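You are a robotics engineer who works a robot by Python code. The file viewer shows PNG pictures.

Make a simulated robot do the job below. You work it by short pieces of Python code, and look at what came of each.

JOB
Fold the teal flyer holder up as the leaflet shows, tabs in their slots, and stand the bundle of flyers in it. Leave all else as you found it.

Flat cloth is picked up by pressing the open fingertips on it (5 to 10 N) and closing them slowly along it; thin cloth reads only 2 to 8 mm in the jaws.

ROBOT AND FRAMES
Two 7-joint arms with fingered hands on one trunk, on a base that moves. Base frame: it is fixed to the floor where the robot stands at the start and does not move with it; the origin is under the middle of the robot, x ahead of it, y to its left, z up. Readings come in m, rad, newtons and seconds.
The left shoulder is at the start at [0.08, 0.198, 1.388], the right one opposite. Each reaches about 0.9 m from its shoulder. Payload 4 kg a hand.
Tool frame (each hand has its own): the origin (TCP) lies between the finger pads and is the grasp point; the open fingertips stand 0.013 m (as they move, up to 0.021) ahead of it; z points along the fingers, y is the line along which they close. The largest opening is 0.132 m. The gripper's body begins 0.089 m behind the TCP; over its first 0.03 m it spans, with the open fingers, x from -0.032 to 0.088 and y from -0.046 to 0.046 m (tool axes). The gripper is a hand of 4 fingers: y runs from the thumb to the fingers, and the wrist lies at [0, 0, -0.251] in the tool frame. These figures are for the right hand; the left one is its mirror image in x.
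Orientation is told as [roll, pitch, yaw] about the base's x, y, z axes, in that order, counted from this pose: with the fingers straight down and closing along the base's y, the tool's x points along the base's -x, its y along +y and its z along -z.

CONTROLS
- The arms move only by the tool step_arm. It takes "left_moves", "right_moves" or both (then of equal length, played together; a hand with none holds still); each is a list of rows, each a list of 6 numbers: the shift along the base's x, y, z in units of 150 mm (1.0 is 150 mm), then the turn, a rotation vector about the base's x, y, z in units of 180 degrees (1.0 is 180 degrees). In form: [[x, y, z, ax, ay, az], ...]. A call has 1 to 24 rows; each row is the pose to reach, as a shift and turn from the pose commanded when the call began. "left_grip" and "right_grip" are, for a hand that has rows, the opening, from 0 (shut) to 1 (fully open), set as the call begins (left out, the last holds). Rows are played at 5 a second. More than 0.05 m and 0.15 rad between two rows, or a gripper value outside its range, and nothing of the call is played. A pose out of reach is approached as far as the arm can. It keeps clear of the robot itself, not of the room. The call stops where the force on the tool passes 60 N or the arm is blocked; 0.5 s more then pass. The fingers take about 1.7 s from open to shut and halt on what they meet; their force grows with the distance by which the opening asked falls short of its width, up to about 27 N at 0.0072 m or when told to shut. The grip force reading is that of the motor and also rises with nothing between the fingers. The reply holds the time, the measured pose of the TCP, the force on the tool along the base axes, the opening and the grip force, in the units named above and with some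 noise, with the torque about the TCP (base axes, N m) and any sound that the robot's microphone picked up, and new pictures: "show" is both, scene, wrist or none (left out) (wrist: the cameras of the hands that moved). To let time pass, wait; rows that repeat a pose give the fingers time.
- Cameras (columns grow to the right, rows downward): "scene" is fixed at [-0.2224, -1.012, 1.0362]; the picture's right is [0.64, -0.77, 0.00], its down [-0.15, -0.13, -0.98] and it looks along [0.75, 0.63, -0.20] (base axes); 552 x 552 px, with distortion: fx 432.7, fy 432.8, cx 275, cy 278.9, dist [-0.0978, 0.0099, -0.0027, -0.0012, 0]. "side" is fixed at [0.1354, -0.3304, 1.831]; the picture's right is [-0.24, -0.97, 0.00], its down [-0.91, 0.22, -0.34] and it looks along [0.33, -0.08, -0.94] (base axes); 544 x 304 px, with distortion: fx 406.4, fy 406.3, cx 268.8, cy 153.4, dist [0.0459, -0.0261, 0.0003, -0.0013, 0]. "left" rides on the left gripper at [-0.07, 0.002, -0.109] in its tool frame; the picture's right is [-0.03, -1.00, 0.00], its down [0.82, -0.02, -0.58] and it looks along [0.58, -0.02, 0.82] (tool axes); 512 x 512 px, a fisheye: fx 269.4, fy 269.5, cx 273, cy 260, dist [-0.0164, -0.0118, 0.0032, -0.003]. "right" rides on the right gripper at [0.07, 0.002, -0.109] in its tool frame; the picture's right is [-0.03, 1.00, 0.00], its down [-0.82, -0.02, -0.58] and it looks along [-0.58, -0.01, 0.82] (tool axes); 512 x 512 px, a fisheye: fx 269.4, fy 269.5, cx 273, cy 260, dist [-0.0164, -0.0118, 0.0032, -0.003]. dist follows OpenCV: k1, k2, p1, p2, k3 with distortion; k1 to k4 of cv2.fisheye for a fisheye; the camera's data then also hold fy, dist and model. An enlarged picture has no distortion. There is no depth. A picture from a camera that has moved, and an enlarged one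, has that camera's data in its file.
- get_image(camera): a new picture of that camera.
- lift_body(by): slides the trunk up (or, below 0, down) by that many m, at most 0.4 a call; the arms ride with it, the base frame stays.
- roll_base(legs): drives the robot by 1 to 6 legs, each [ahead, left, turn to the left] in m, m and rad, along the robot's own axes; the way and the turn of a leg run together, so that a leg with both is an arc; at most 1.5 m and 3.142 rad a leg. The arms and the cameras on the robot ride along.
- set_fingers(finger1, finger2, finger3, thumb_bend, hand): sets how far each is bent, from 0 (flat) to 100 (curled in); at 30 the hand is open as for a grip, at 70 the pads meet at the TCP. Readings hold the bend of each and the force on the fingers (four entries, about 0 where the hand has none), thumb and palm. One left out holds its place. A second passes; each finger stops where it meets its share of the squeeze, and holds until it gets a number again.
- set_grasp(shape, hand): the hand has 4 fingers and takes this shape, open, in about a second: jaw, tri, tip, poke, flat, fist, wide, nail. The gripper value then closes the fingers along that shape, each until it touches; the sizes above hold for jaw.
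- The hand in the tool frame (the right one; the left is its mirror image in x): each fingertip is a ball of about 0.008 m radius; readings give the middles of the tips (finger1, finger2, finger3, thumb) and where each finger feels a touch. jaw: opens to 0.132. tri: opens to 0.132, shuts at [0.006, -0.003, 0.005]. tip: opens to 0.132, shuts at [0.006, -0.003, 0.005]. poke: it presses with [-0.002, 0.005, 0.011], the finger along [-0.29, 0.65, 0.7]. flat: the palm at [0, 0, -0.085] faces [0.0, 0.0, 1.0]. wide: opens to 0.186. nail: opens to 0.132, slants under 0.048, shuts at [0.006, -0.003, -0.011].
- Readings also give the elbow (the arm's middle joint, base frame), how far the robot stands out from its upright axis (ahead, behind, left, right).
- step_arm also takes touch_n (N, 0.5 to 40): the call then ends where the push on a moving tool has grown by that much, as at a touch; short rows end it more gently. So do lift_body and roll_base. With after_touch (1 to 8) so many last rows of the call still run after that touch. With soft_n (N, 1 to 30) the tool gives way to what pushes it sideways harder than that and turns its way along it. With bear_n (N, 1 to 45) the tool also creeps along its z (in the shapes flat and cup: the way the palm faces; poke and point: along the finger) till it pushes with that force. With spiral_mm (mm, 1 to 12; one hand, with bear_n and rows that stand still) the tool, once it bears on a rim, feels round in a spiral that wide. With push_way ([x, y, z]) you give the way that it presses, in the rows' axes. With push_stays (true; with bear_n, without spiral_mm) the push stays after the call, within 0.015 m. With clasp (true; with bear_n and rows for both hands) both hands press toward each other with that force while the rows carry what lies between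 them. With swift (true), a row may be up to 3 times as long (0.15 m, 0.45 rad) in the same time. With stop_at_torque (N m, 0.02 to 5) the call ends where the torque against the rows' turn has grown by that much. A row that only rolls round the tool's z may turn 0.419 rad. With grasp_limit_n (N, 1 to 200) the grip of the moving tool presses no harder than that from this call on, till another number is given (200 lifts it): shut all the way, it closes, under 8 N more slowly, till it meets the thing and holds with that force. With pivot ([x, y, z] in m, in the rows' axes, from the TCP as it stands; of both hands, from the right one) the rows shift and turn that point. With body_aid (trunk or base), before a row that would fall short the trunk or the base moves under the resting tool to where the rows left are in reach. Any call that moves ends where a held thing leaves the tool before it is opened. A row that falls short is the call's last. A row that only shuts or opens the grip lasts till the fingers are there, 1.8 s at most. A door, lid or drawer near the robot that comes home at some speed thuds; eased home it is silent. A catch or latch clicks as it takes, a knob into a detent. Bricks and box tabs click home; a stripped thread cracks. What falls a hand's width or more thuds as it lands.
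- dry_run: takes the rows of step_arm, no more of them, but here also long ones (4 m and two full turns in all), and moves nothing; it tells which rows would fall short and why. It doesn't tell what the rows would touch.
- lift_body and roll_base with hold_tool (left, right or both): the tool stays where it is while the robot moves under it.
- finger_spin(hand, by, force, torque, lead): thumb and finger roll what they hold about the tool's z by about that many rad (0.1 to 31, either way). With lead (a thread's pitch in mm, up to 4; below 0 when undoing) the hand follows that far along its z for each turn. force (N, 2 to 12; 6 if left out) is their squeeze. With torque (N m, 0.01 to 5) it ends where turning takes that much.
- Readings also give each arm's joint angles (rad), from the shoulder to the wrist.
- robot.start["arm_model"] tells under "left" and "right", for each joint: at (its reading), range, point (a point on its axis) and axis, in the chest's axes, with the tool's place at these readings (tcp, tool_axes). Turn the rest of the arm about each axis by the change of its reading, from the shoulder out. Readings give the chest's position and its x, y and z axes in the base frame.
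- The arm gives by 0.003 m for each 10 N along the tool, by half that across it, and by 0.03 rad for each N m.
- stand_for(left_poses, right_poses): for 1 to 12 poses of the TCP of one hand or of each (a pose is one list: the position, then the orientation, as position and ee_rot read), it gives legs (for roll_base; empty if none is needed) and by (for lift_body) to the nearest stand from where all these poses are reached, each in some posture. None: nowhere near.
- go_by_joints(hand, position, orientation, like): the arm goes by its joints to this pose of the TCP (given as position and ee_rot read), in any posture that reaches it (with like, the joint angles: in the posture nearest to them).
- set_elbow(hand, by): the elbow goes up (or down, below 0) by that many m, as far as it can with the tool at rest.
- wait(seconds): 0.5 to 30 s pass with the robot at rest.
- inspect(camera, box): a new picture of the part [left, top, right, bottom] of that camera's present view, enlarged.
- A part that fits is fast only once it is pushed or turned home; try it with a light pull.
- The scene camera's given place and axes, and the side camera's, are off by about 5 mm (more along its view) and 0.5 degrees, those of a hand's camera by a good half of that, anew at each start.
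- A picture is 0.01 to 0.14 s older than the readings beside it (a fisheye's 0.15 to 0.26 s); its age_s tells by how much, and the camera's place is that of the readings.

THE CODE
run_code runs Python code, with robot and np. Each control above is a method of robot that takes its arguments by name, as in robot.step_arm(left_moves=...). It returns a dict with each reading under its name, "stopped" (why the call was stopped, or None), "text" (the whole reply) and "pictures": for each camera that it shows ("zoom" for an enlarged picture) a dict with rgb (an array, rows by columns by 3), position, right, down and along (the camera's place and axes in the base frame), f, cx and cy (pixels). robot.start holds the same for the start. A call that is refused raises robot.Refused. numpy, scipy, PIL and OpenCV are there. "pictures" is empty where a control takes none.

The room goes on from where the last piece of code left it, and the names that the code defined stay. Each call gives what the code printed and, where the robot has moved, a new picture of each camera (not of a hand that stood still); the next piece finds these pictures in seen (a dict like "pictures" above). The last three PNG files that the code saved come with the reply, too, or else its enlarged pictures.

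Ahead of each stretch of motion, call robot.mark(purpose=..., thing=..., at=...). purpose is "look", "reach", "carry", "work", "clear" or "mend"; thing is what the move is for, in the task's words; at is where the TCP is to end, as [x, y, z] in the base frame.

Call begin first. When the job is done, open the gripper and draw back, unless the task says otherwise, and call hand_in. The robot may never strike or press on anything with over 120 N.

Request:
begin()

```text
The code runs in /workdir/runs/start0.
time: 0.0
left_position: [0.3623, 0.2683, 0.9235]
left_ee_rot: [0.0, 0.0, 0.001]
left_contact_force: [0.5, 0.5, -0.2]
left_torque: [-0.01, -0.05, 0.02]
left_gripper_width: 0.132
left_finger_force: 0.1
left_shape: jaw
left_bend: [30.0, 30.0, 30.0, 30.0]
left_finger forces: [0.0, 0.0, 0.0, 0.1, 0.1, 0.0]
left_fingertips: [[-0.0188, 0.0743, 0.0046], [0.0183, 0.074, 0.0047], [0.0187, -0.0738, 0.0051], [-0.0182, -0.0743, 0.0055]]
left_joint angles: [0.25, -0.7, 1.091, 1.487, 2.236, 2.395, -2.726]
left_elbow: [0.0707, 0.1963, 1.1191]
right_position: [0.1723, -0.4739, 0.9617]
right_ee_rot: [0.001, 0.0, -0.001]
right_contact_force: [-0.3, 0.3, 0.3]
right_torque: [0.02, 0.01, -0.01]
right_gripper_width: 0.1318
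right_finger_force: 0.0
right_shape: jaw
right_bend: [30.0, 30.0, 30.0, 30.0]
right_finger forces: [0.0, 0.0, 0.0, 0.0, 0.0, 0.0]
right_fingertips: [[0.0187, 0.0747, 0.0056], [-0.0183, 0.0735, 0.0048], [-0.0179, -0.0742, 0.0041], [0.0186, -0.0736, 0.0051]]
right_joint angles: [1.25, -0.791, 1.29, 1.433, 2.154, 2.506, -0.668]
right_elbow: [0.0788, -0.1877, 1.1403]
trunk travel left (down, up): [-0.798, 0.042]
robot x, y, heading: [-0.0034, 0.0014, 0.002]
stands out: [0.457, 0.275, 0.352, 0.557]
chest position: [0.001, -0.0014, 1.3876]
chest axes: [[1.0, 0.0, -0.0006], [0.0, 1.0, 0.0003], [0.0006, -0.0003, 1.0]]
at 0 s; pictures: scene, right, left, side
```

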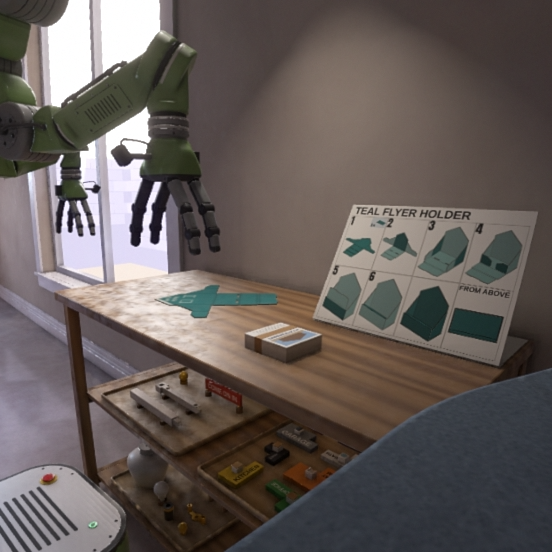

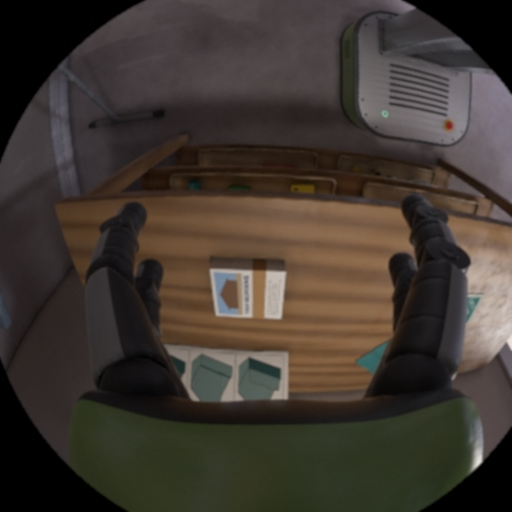

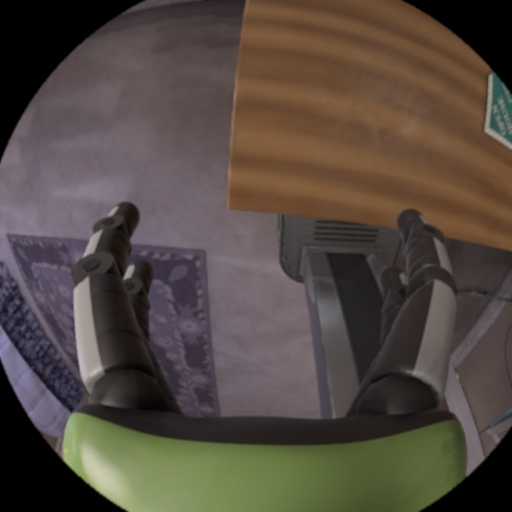

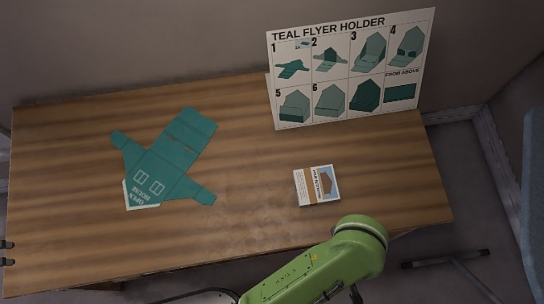

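```python
from PIL import Image
import cv2
def save(rgb,name,scale=1):
    im=Image.fromarray(np.asarray(rgb).astype(np.uint8))
    if scale!=1: im=im.resize((int(im.width*scale),int(im.height*scale)),Image.LANCZOS)
    im.save(name)
r=robot.inspect(camera='scene',box=[310,195,545,375]); z=r['pictures']['zoom']; print(z['rgb'].shape, {k:v for k,v in z.items() if k!='rgb'})
save(z['rgb'],'a.png')
r=robot.inspect(camera='side',box=[260,0,440,135]); z=r['pictures']['zoom']; save(z['rgb'],'b.png')
r=robot.inspect(camera='side',box=[100,95,230,220]); z=r['pictures']['zoom']; save(z['rgb'],'c.png'); print(z['rgb'].shape, {k:v for k,v in z.items() if k!='rgb'})
print(robot.start.keys())
print(robot.start['arm_model'])
```

```text
(552, 552, 3) {'position': array([-0.2224, -1.012 ,  1.0362]), 'right': array([ 0.6438, -0.7652,  0.    ]), 'down': array([-0.1521, -0.128 , -0.98  ]), 'along': array([ 0.7499,  0.631 , -0.1988]), 'f': 959.9, 'cx': -77.8, 'cy': 260.0, 'age_s': 0.031}
(307, 544, 3) {'position': array([ 0.1354, -0.3304,  1.831 ]), 'right': array([-0.2379, -0.9713,  0.    ]), 'down': array([-0.9144,  0.224 , -0.3371]), 'along': array([ 0.3274, -0.0802, -0.9415]), 'f': 1000.2, 'cx': 525.5, 'cy': 143.4, 'age_s': 0.032}
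dict_keys(['stopped', 'text', 'time', 'left_position', 'left_ee_rot', 'left_contact_force', 'left_torque', 'left_gripper_width', 'left_finger_force', 'left_shape', 'left_bend', 'left_finger forces', 'left_fingertips', 'left_joint angles', 'left_elbow', 'right_position', 'right_ee_rot', 'right_contact_force', 'right_torque', 'right_gripper_width', 'right_finger_force', 'right_shape', 'right_bend', 'right_finger forces', 'right_fingertips', 'right_joint angles', 'right_elbow', 'trunk travel left (down, up)', 'robot x, y, heading', 'stands out', 'chest position', 'chest axes', 'pictures', 'arm_model'])
{'left': {'at': [0.24993, -0.70058, 1.09066, 1.48632, 2.23629, 2.39459, -2.72603], 'range': [[-1.8675, 1.8675], [-1.15192, 2.16421], [-0.45379, 1.65806], [0.03491, 2.56563], [-2.86234, 2.86234], [-2.86234, 2.86234], [-3.00197, 3.00197]], 'point': [[0.0791, 0.198, 0.1002], [0.0791, 0.1979, 0.0001], [-0.0257, 0.1711, -0.1283], [0.0686, 0.1951, -0.2699], [0.1693, 0.2208, -0.2748], [0.361, 0.2698, -0.2123], [0.3611, 0.2697, -0.2823]], 'axis': [[-0.0006, 0.0003, 1.0], [0.2473, -0.9689, 0.0004], [0.2473, -0.9689, 0.0004], [0.2473, -0.9689, 0.0004], [-0.9239, -0.236, -0.3013], [-0.7933, 0.3496, 0.4985], [-0.0017, 0.0009, 1.0]], 'slides': [False, False, False, False, False, False, False], 'tcp': [0.3614, 0.2696, -0.4636], 'tool_axes': [[-1.0, -0.0006, -0.0017], [-0.0006, 1.0, -0.0009], [0.0017, -0.0009, -1.0]]}, 'right': {'at': [1.25, -0.79116, 1.28997, 1.43292, 2.15286, 2.50559, -0.66794], 'range': [[-1.8675, 1.8675], [-1.15192, 2.16421], [-0.45379, 1.65806], [0.03491, 2.56563], [-2.86234, 2.86234], [-2.86234, 2.86234], [-3.00197, 3.00197]], 'point': [[0.0791, -0.1971, 0.1003], [0.0791, -0.1971, 0.0002], [0.0415, -0.0838, -0.1179], [0.0769, -0.1901, -0.2481], [0.1097, -0.2889, -0.2472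], [0.1709, -0.4731, -0.1739], [0.171, -0.4731, -0.2439]], 'axis': [[0.0006, -0.0003, -1.0], [-0.949, -0.3153, -0.0005], [-0.949, -0.3153, -0.0005], [-0.949, -0.3153, -0.0005], [0.2948, -0.8877, 0.3536], [0.6802, -0.5365, -0.4995], [0.0007, -0.0004, -1.0]], 'slides': [False, False, False, False, False, False, False], 'tcp': [0.1711, -0.4732, -0.4252], 'tool_axes': [[-1.0, -0.0001, -0.0007], [-0.0001, 1.0, -0.0004], [0.0007, -0.0004, -1.0]]}}
at 0 s; pictures: a.png, b.png, c.png
```

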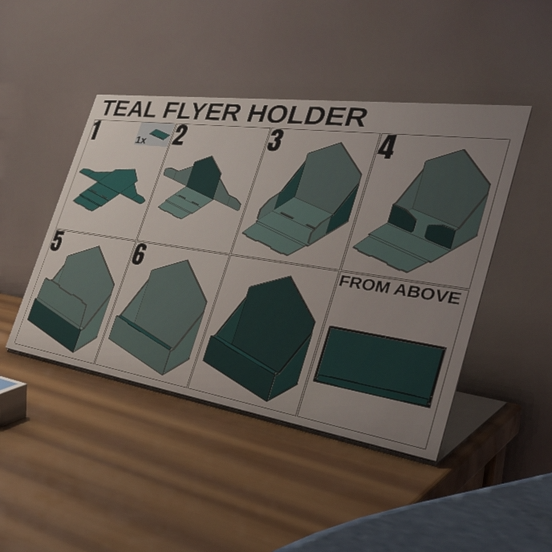

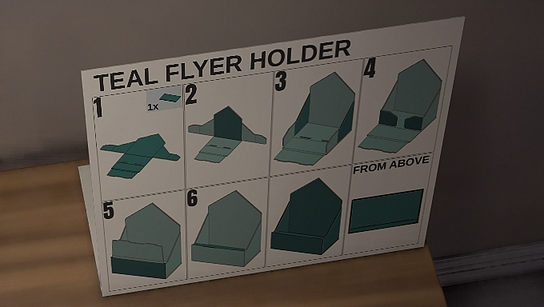

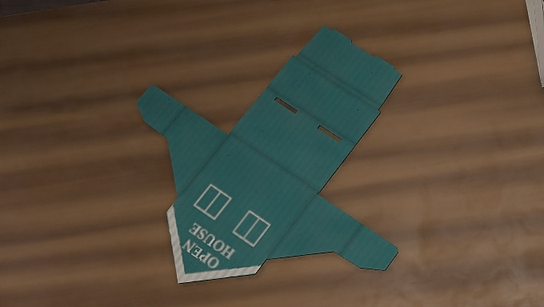

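```python
def zoom(cam,box):
    return robot.inspect(camera=cam,box=box)['pictures']['zoom']
ims=[]
boxes=[[338,212,388,272],[372,212,422,272],[410,215,475,285],[460,220,525,290]]
for b in [[335,210,425,280],[415,210,530,295]]:
    ims.append(zoom('scene',b)['rgb'])
def bright(a,g=0.7,k=1.4): return np.clip(255*k*(a/255.)**g*0.9,0,255).astype(np.uint8)
save(bright(ims[0]),'a.png',1.8); save(bright(ims[1]),'b.png',1.8)
z=zoom('scene',[318,260,410,340]); save(bright(z['rgb']),'c.png',1.8)
```

```text
at 0 s; pictures: a.png, b.png, c.png
```

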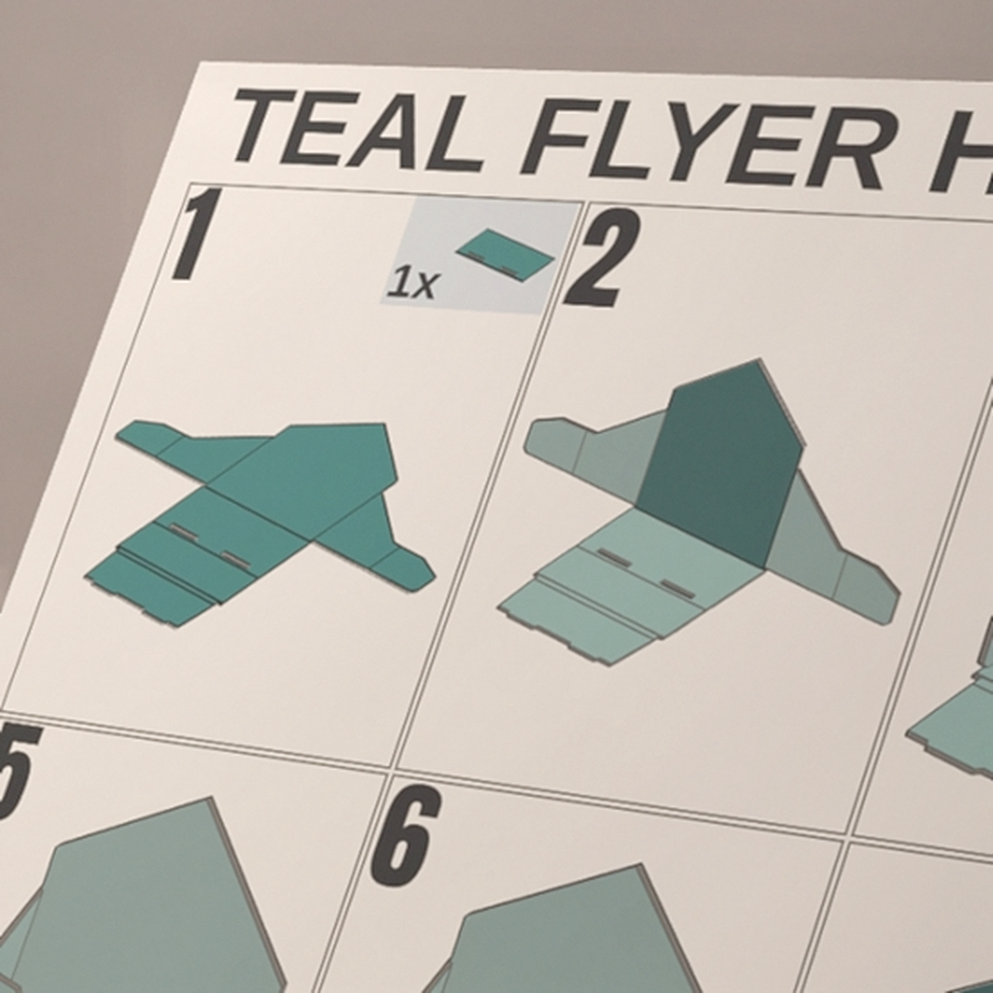

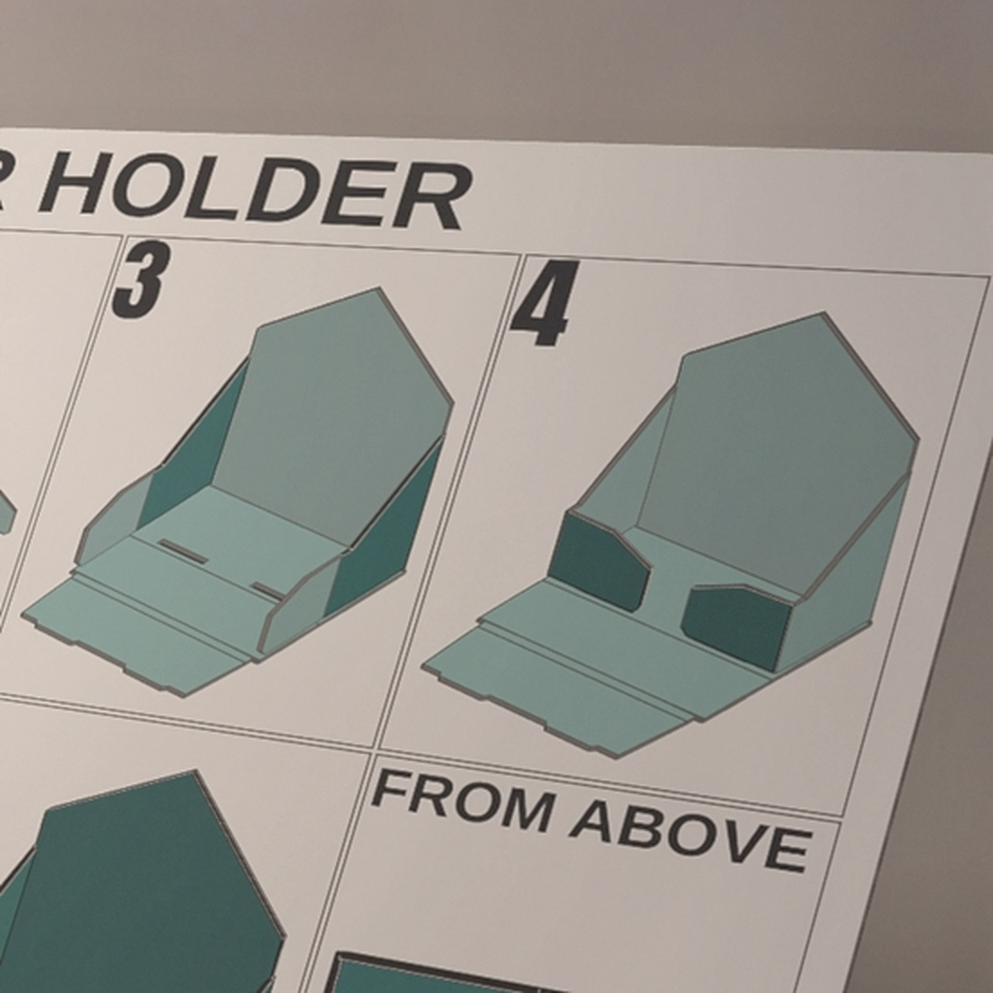

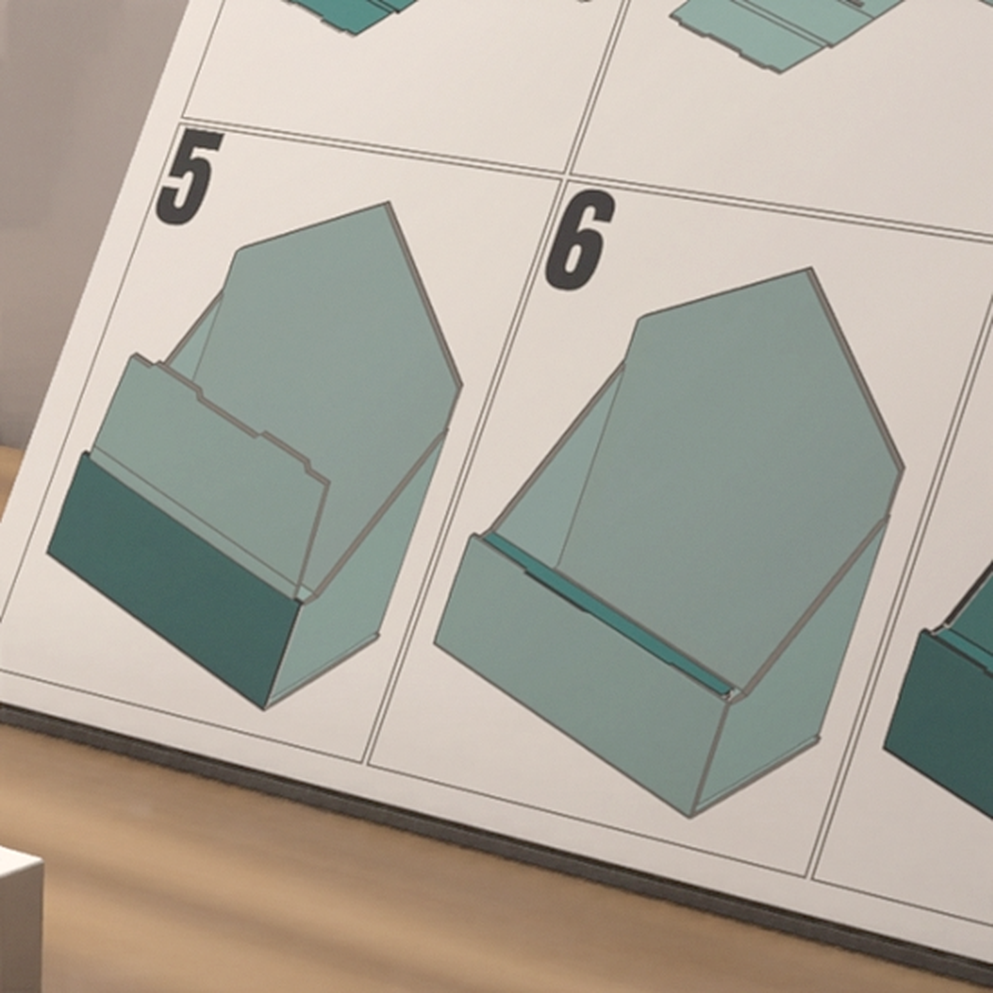

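```python
z=zoom('scene',[395,275,515,360]); save(bright(z['rgb']),'a.png',1.8)
z=zoom('side',[125,100,225,160]); save(bright(z['rgb']),'b.png',2)
z=zoom('side',[105,125,225,215]); save(bright(z['rgb']),'c.png',2)
```

```text
at 0 s; pictures: a.png, b.png, c.png
```

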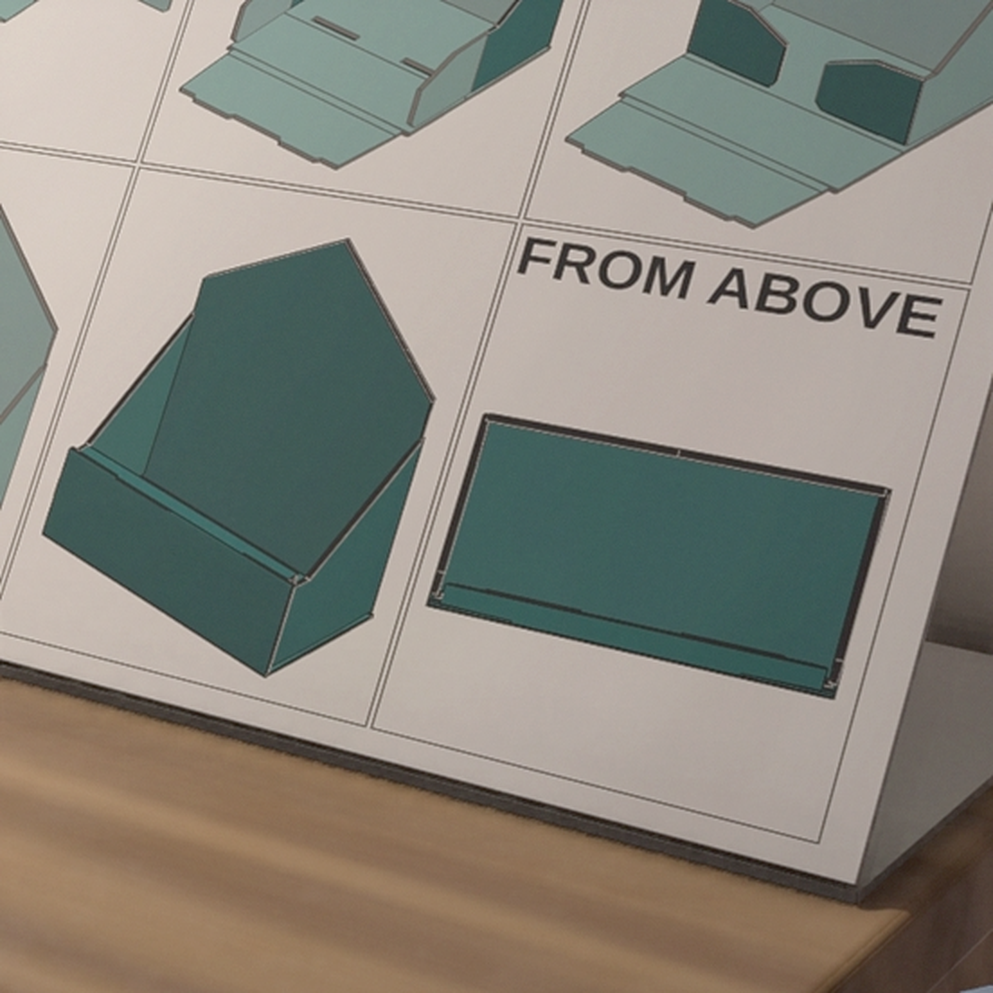

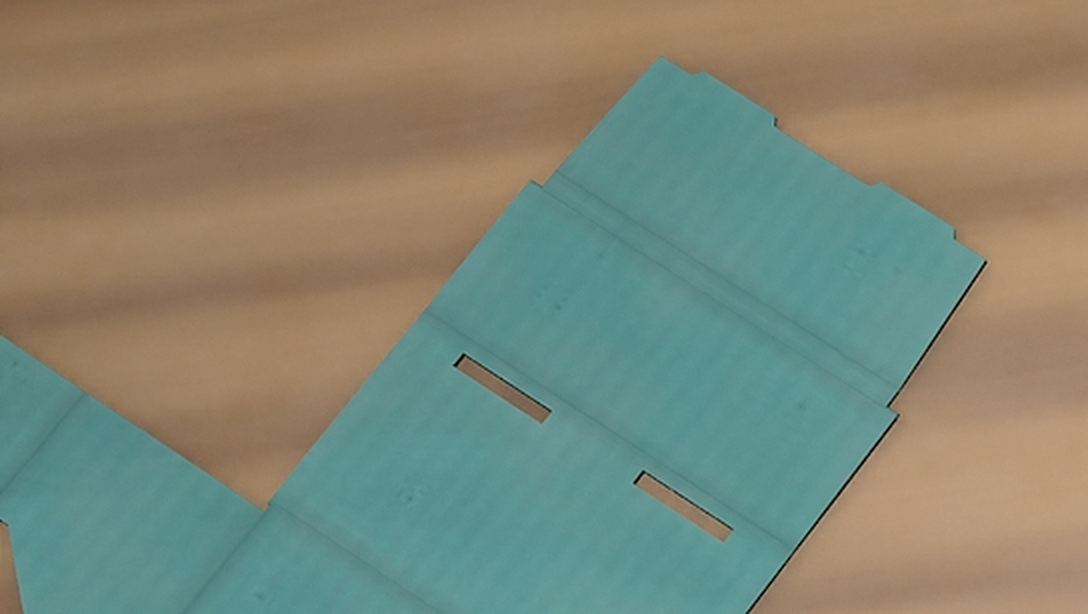

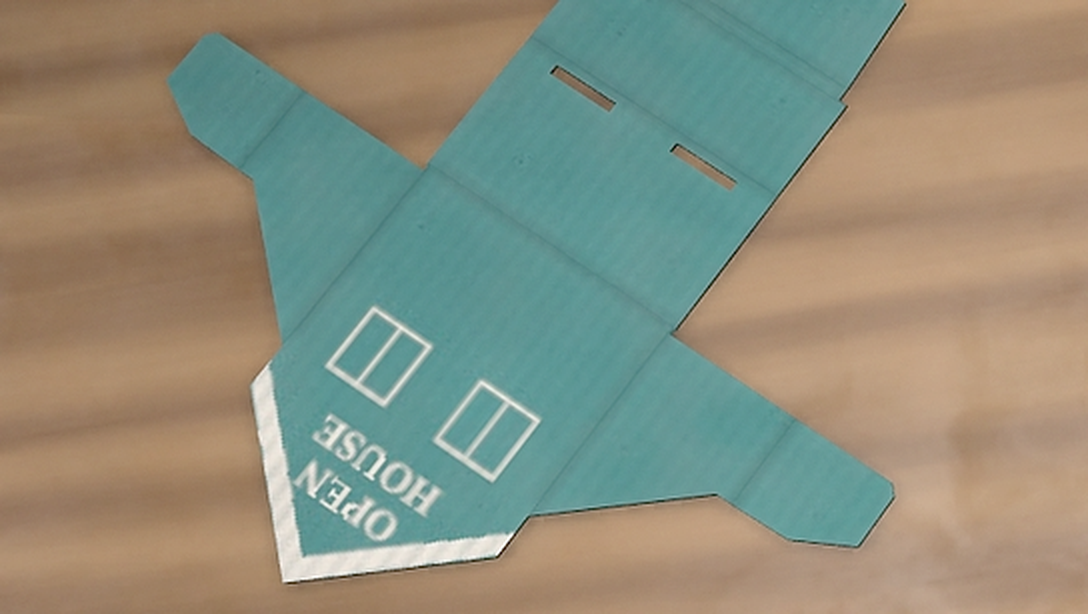

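```python
Zs_a=zoom('side',[125,100,225,160]); Zs_b=zoom('side',[105,125,225,215])
Zc=zoom('scene',[150,275,285,325]); save(bright(Zc['rgb']),'a.png',2)
Zc2=zoom('scene',[150,280,225,325]); save(bright(Zc2['rgb']),'b.png',2)
Zc3=zoom('scene',[205,280,285,320]); save(bright(Zc3['rgb']),'c.png',2)
for Z in (Zs_a,Zs_b,Zc,Zc2,Zc3): print({k:v for k,v in Z.items() if k in('f','cx','cy')})
print({k:v for k,v in robot.start['pictures']['left'].items() if k!='rgb'})
print({k:v for k,v in robot.start['pictures']['side'].items() if k!='rgb'})
```

```text
{'f': 2083.1, 'cx': 750.1, 'cy': 273.4}
{'f': 1390.0, 'cx': 624.3, 'cy': 96.9}
{'f': 1754.2, 'cx': 511.2, 'cy': 189.2}
{'f': 3138.6, 'cx': 914.7, 'cy': 102.9}
{'f': 2977.3, 'cx': 482.8, 'cy': 130.4}
{'position': array([0.4328, 0.2715, 1.0317]), 'right': array([ 0.0249, -0.9997,  0.0012]), 'down': array([-0.8167, -0.0196,  0.5767]), 'along': array([-0.5765, -0.0153, -0.817 ]), 'f': 269.4, 'cx': 273.0, 'cy': 260.0, 'fy': 269.5, 'dist': array([-0.0164, -0.0118,  0.0032, -0.003 ]), 'model': 'fisheye', 'age_s': 0.171}
{'position': array([ 0.1354, -0.3304,  1.831 ]), 'right': array([-0.2379, -0.9713,  0.    ]), 'down': array([-0.9144,  0.224 , -0.3371]), 'along': array([ 0.3274, -0.0802, -0.9415]), 'f': 406.4, 'cx': 268.8, 'cy': 153.4, 'fy': 406.3, 'dist': array([ 0.0459, -0.0261,  0.0003, -0.0013,  0.    ]), 'model': 'radial', 'age_s': 0.032}
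at 0 s; pictures: a.png, b.png, c.png
```

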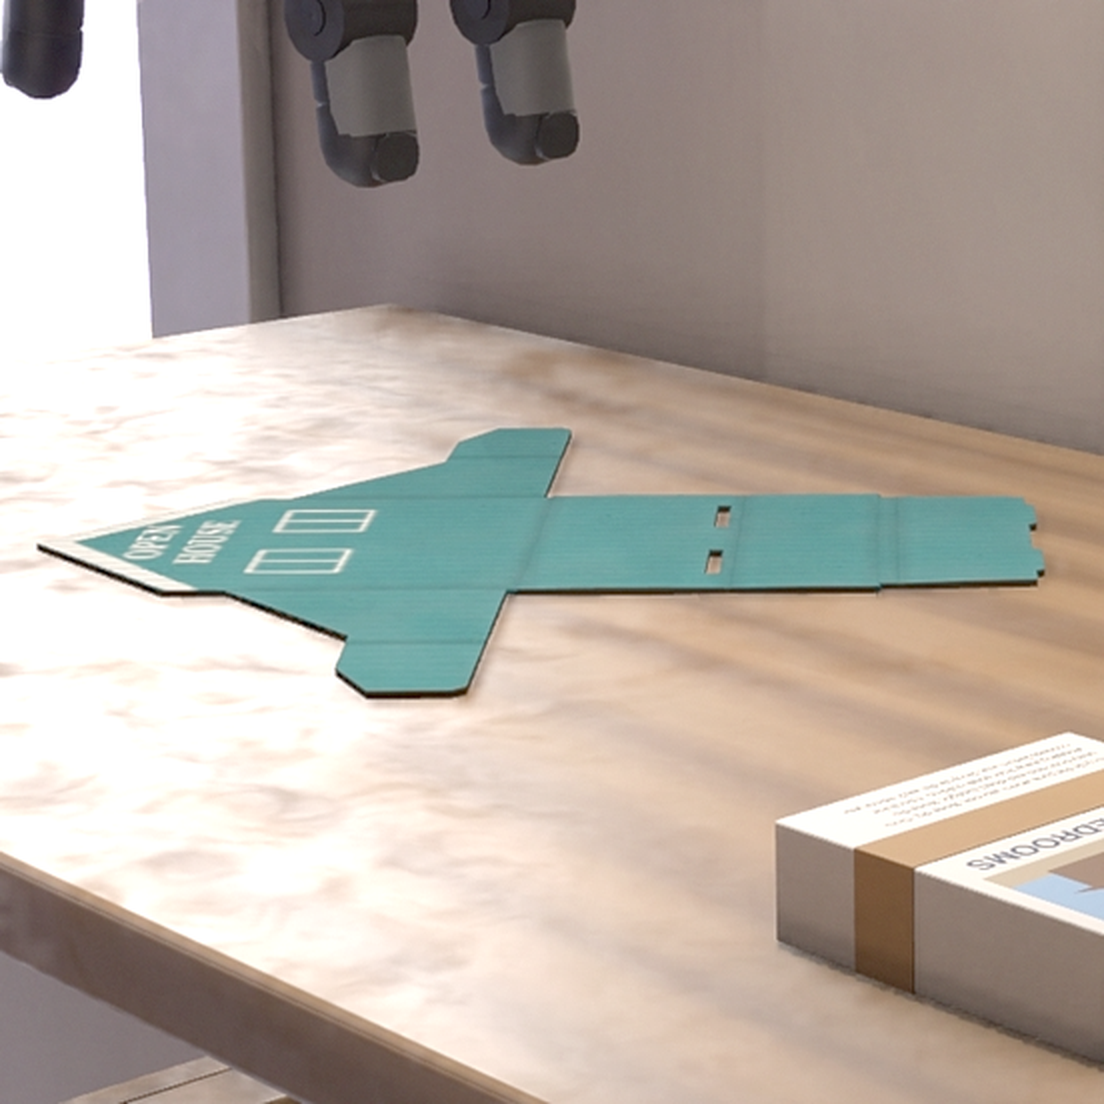

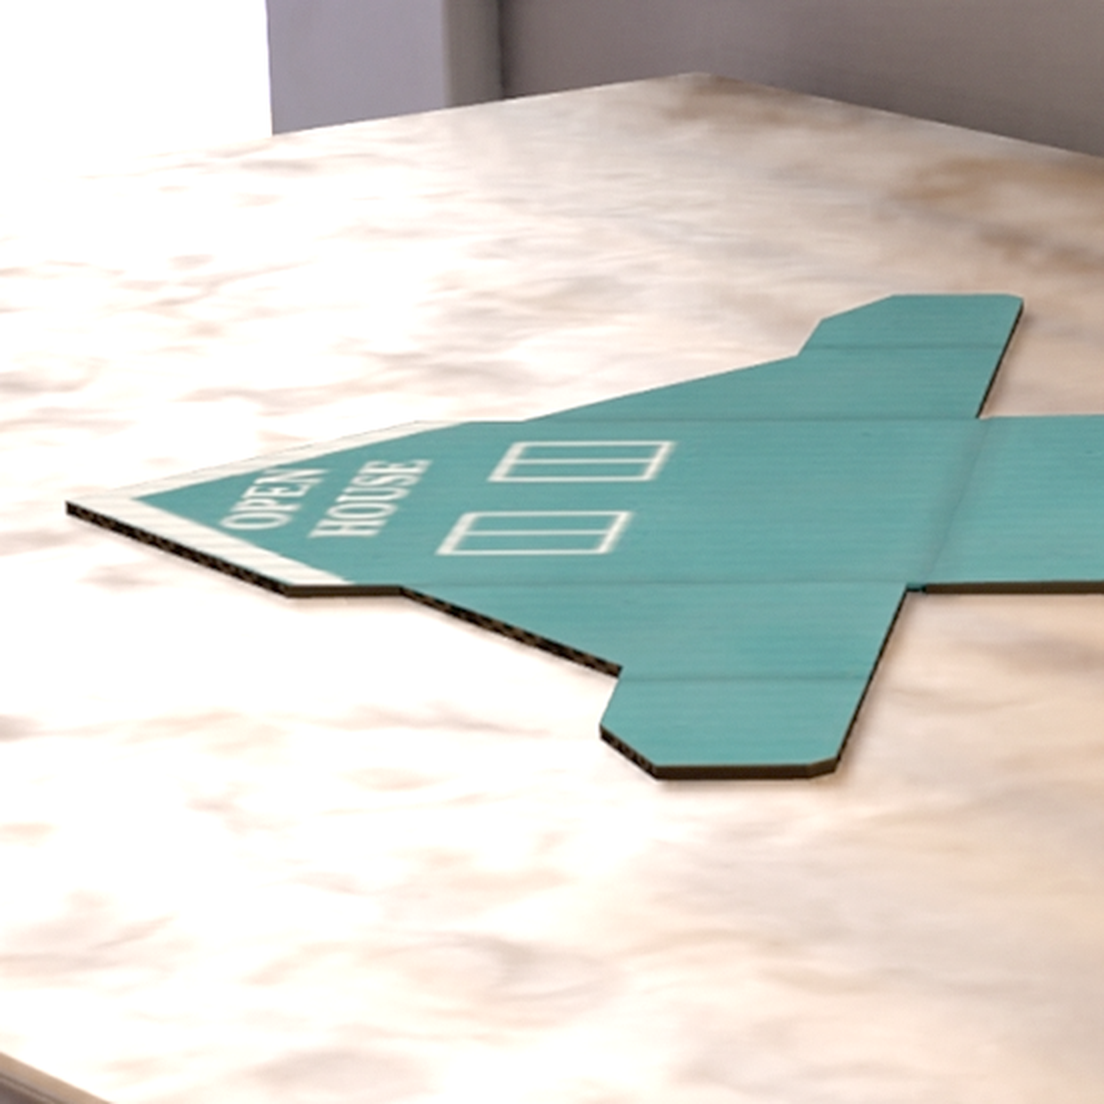

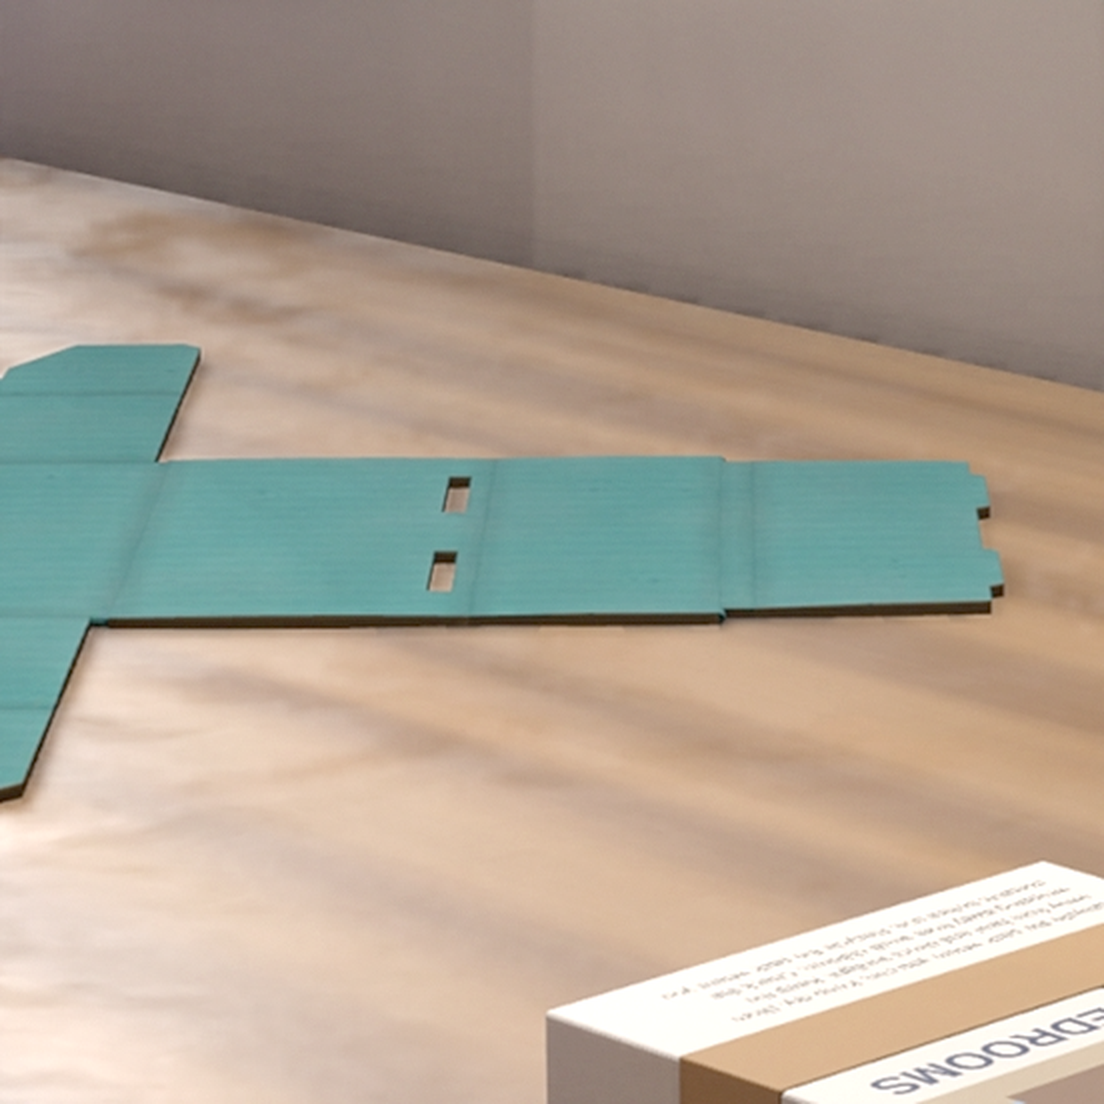

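```python
def ray(P,u,v,s=1):
    u=(u+0.5)/s-0.5; v=(v+0.5)/s-0.5
    if P.get('model')=='fisheye':
        K=np.array([[P['f'],0,P['cx']],[0,P['fy'],P['cy']],[0,0,1]])
        xd=(u-P['cx'])/P['f']; yd=(v-P['cy'])/P['fy']; td=np.hypot(xd,yd); t=td; k=P['dist']
        for _ in range(20): t=td/(1+k[0]*t*t+k[1]*t**4+k[2]*t**6+k[3]*t**8)
        d=np.sin(t)*(xd*P['right']+yd*P['down'])/max(td,1e-9)+np.cos(t)*P['along']
        return np.array(P['position']),d/np.linalg.norm(d)
    if 'dist' in P:
        K=np.array([[P['f'],0,P['cx']],[0,P['fy'],P['cy']],[0,0,1]])
        x,y=cv2.undistortPoints(np.array([[[u,v]]],float),K,np.array(P['dist']))[0,0]
    else:
        x=(u-P['cx'])/P['f']; y=(v-P['cy'])/P['f']
    d=x*np.array(P['right'])+y*np.array(P['down'])+np.array(P['along'])
    return np.array(P['position']),d/np.linalg.norm(d)
def onz(P,u,v,z,s=1):
    o,d=ray(P,u,v,s); return o+d*(z-o[2])/d[2]
def tri(*rs):
    A=np.zeros((3,3));b=np.zeros(3)
    for o,d in rs:
        M=np.eye(3)-np.outer(d,d);A+=M;b+=M@o
    p=np.linalg.solve(A,b)
    return p,[float(np.linalg.norm(np.cross(p-o,d))) for o,d in rs]
def proj(P,X):
    X=np.atleast_2d(X)-P['position']
    c=np.stack([X@P['right'],X@P['down'],X@P['along']],1)
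    if P.get('model')=='fisheye':
        r=np.hypot(c[:,0],c[:,1]); t=np.arctan2(r,c[:,2]); k=P['dist']
        td=t*(1+k[0]*t*t+k[1]*t**4+k[2]*t**6+k[3]*t**8)
        return np.stack([P['cx']+P['f']*td*c[:,0]/r,P['cy']+P['fy']*td*c[:,1]/r],1)
    if 'dist' in P:
        K=np.array([[P['f'],0,P['cx']],[0,P['fy'],P['cy']],[0,0,1]])
        return cv2.projectPoints(c,np.zeros(3),np.zeros(3),K,np.array(P['dist']))[0][:,0]
    return np.stack([P['cx']+P['f']*c[:,0]/c[:,2],P['cy']+P['f']*c[:,1]/c[:,2]],1)
np.set_printoptions(precision=4,suppress=True,linewidth=160)
pairs={'apex':((Zs_b,284,582),(Zc2,66,501)),
'shR':((Zs_b,499,557),(Zc2,288,585)),
'earR':((Zs_b,859,545),(Zc2,657,766)),
'earL':((Zs_b,167,80),(Zc2,893,295)),
'innerR':((Zs_a,986,260),(Zc3,990,602)),
'innerL':((Zs_a,660,56),(Zc3,968,463)),
'frontL':((Zs_a,531,180),(Zc3,724,458)),
'baseR':((Zs_b,672,333),(Zc2,906,590)),}
for k,(a,b) in pairs.items():
    print(k,*tri(ray(*a,s=2),ray(*b,s=2)))
```

```text
apex [ 0.4455 -0.0137  0.7453] [0.00016807234530063955, 0.000168072345300779]
shR [ 0.4349 -0.0976  0.7454] [0.0005125754524002394, 0.0005125754524001587]
earR [ 0.4053 -0.2367  0.7452] [0.001087798828645579, 0.001087798828645549]
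earL [0.6714 0.0077 0.7445] [3.979392918620645e-05, 3.9793929186391e-05]
innerR [ 0.6315 -0.3009  0.7442] [0.0010666988432026325, 0.0010666988432026666]
innerL [ 0.7176 -0.2223  0.7437] [0.0005541409791748438, 0.0005541409791748095]
frontL [ 0.6876 -0.1797  0.7437] [0.0004934477160180399, 0.0004934477160181191]
baseR [ 0.5102 -0.1792  0.7433] [0.0012369043044609177, 0.0012369043044610443]
at 0 s; pictures: none, as the robot has not moved
```

```python
ZT=0.7445
pts={'apex':(Zs_b,284,582),'shR':(Zs_b,499,557),'shL':(Zs_b,251,385),'wtopR':(Zs_b,529,517),'wtopL':(Zs_b,283,344),
'earR_top':(Zs_b,859,545),'earL_top':(Zs_b,167,80),'earR_b':(Zs_b,894,497),'earL_b':(Zs_b,203,34),'baseR':(Zs_b,672,333),'baseL':(Zs_b,426,168),
'innerR':(Zs_a,986,260),'innerL':(Zs_a,660,56),'frontL':(Zs_a,531,180),'frontR':(Zs_a,899,414)}
W={k:onz(*v,ZT,s=2) for k,v in pts.items()}
mid=(W['baseR']+W['baseL'])/2; ax=(W['innerR']+W['innerL'])/2-W['apex']; ax/=np.linalg.norm(ax)
print(mid,ax,np.degrees(np.arctan2(ax[1],ax[0])))
lat=np.array([-ax[1],ax[0],0])
for k,v in W.items(): print(k,v,round((v-mid)@ax*1000,1),round((v-mid)@lat*1000,1))
def rect(Ps,o,e1,e2,r1,r2,ppm=3000,grid=0.01):
    # picture: columns along e1, rows along -e2
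    a=np.arange(r1[0],r1[1],1/ppm); b=np.arange(r2[1],r2[0],-1/ppm)
    A,B=np.meshgrid(a,b); X=o+A[...,None]*e1+B[...,None]*e2
    out=np.zeros(A.shape+(3,),np.uint8)
    for P in Ps:
        uv=proj(P,X.reshape(-1,3)).reshape(A.shape+(2,)).astype(np.float32)
        im=cv2.remap(np.ascontiguousarray(P['rgb']),uv[...,0],uv[...,1],cv2.INTER_CUBIC)
        h,w=P['rgb'].shape[:2]; m=(uv[...,0]>1)&(uv[...,0]<w-2)&(uv[...,1]>1)&(uv[...,1]<h-2)
        out[m]=im[m]
    out=bright(out).copy()
    if grid:
        for g in np.arange(np.ceil(r1[0]/grid),r1[1]/grid):
            x=int(round((g*grid-r1[0])*ppm)); big=int(g)%5==0
            cv2.line(out,(x,0),(x,14 if big else 7),(255,255,0),1)
            if big:
                cv2.putText(out,str(int(round(g*grid*1000))),(x+2,26),0,0.4,(255,255,0),1)
        for g in np.arange(np.ceil(r2[0]/grid),r2[1]/grid):
            y=int(round((r2[1]-g*grid)*ppm)); big=int(g)%5==0
            cv2.line(out,(0,y),(14 if big else 7,y),(255,255,0),1)
            if big: cv2.putText(out,str(int(round(g*grid*1000))),(16,y+4),0,0.4,(255,255,0),1)
    return out
save(rect([Zs_b,Zs_a],mid,ax,lat,(-0.18,0.22),(-0.2,0.2),ppm=2500),'a.png')
save(rect([Zs_b,Zs_a],mid,ax,lat,(-0.02,0.21),(-0.08,0.08),ppm=5000),'b.png')
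Zb=zoom('side',[285,155,350,215]); save(bright(Zb['rgb']),'c.png',2)
```

```text
[ 0.5585 -0.1364  0.7445] [ 0.6777 -0.7354  0.    ] -47.33918900136935
apex [ 0.4459 -0.0136  0.7445] -166.6 0.4
shR [ 0.4356 -0.0977  0.7445] -111.7 -64.1
shL [ 0.5297 -0.0106  0.7445] -112.0 64.1
wtopR [ 0.4488 -0.1117  0.7445] -92.5 -63.9
wtopL [ 0.5439 -0.0254  0.7445] -91.5 64.5
earR_top [ 0.4064 -0.2373  0.7445] -28.9 -180.2
earL_top [0.6714 0.0077 0.7445] -29.5 180.7
earR_b [ 0.4222 -0.2546  0.7445] -5.4 -180.3
earL_b [ 0.6888 -0.0094  0.7445] -5.0 181.9
baseR [ 0.5109 -0.1801  0.7445] -0.2 -64.6
baseL [ 0.6061 -0.0927  0.7445] 0.2 64.6
innerR [ 0.6322 -0.3016  0.7445] 171.4 -57.8
innerL [ 0.7176 -0.2227  0.7445] 171.3 58.6
frontL [ 0.6876 -0.1801  0.7445] 119.6 65.3
frontR [ 0.5919 -0.2686  0.7445] 119.9 -65.1
at 0 s; pictures: a.png, b.png, c.png
```

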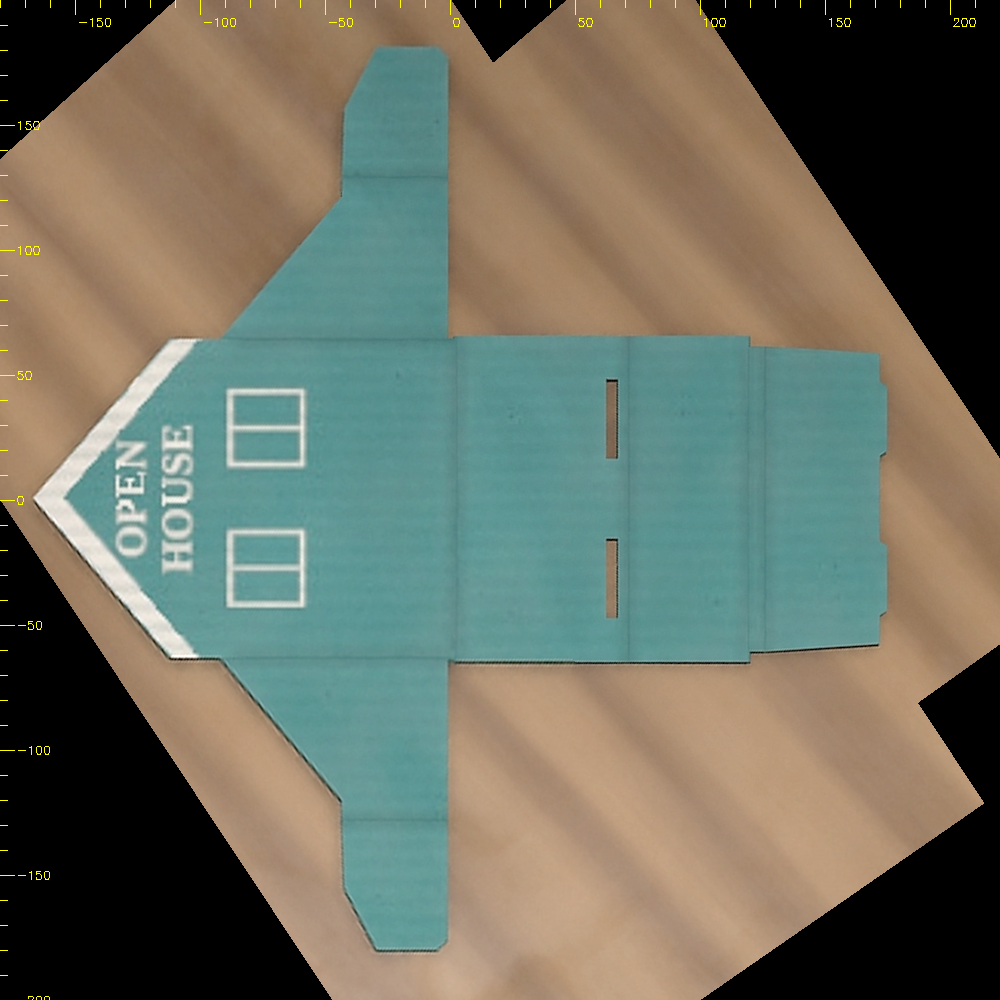

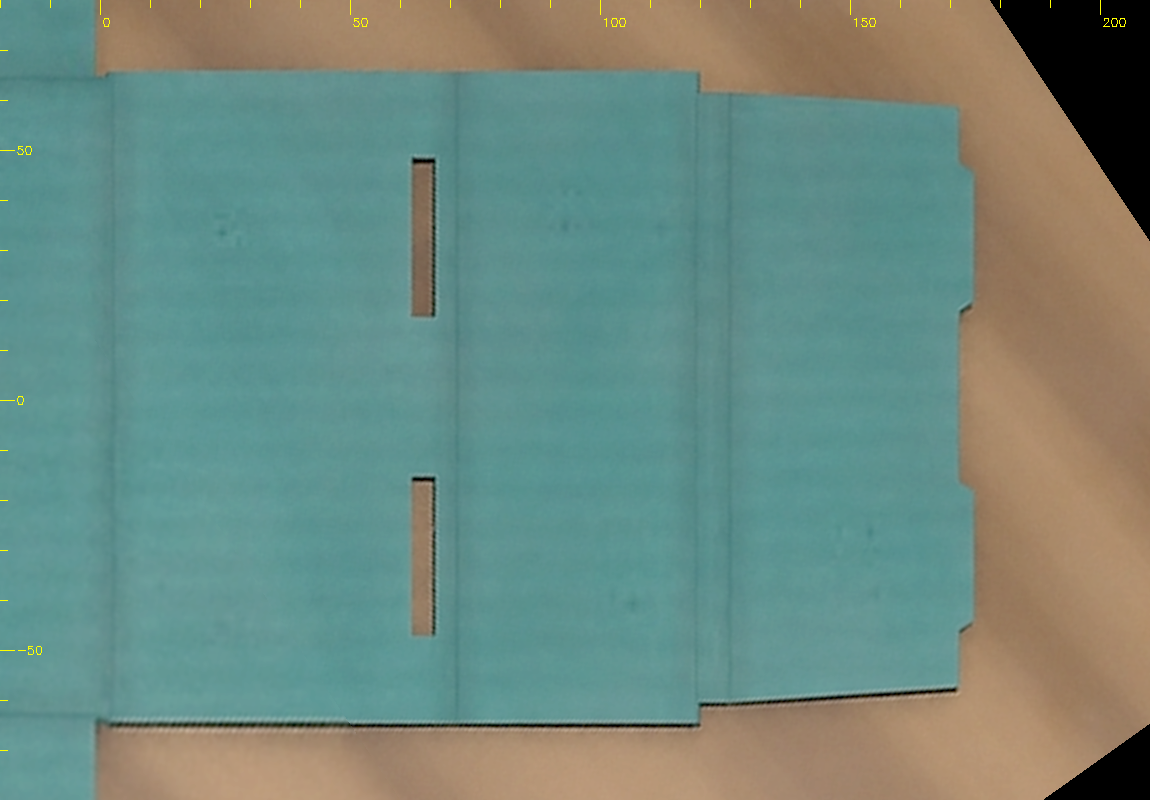

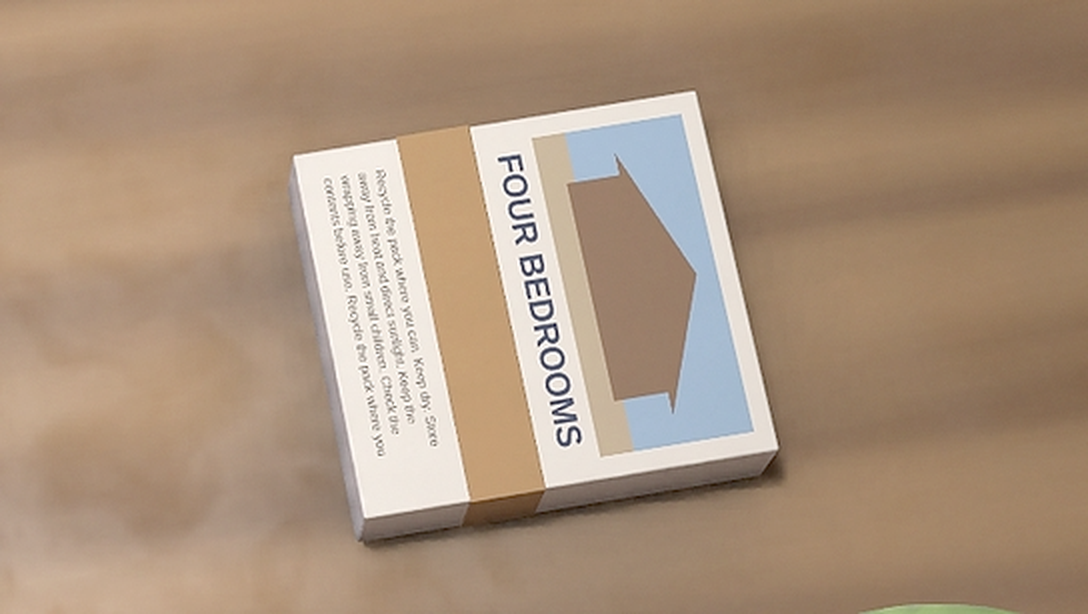

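```python
Zbc=zoom('scene',[235,315,335,370]); save(bright(Zbc['rgb']),'a.png',2)
Zh=zoom('scene',[105,105,240,265]); save(bright(Zh['rgb']),'b.png',2)
Zh2=zoom('scene',[40,150,115,245]); save(bright(Zh2['rgb']),'c.png',2)
S0=robot.start['pictures']['side']; C0=robot.start['pictures']['scene']
for n,(u,v) in {'tbl FL':(12,109),'tbl NL':(2,289),'tbl NR':(455,222),'tblmid':(250,258),'far':(265,71),'leafL':(276,130),'leafR':(420,114)}.items(): print(n,onz(S0,u,v,0.742))
```

```text
tbl FL [0.8257 0.2705 0.742 ]
tbl NL [0.3229 0.3099 0.742 ]
tbl NR [ 0.2076 -0.859   0.742 ]
tblmid [ 0.2453 -0.3071  0.742 ]
far [ 0.7773 -0.4757  0.742 ]
leafL [ 0.5793 -0.4607  0.742 ]
leafR [ 0.5278 -0.8833  0.742 ]
at 0 s; pictures: a.png, b.png, c.png
```

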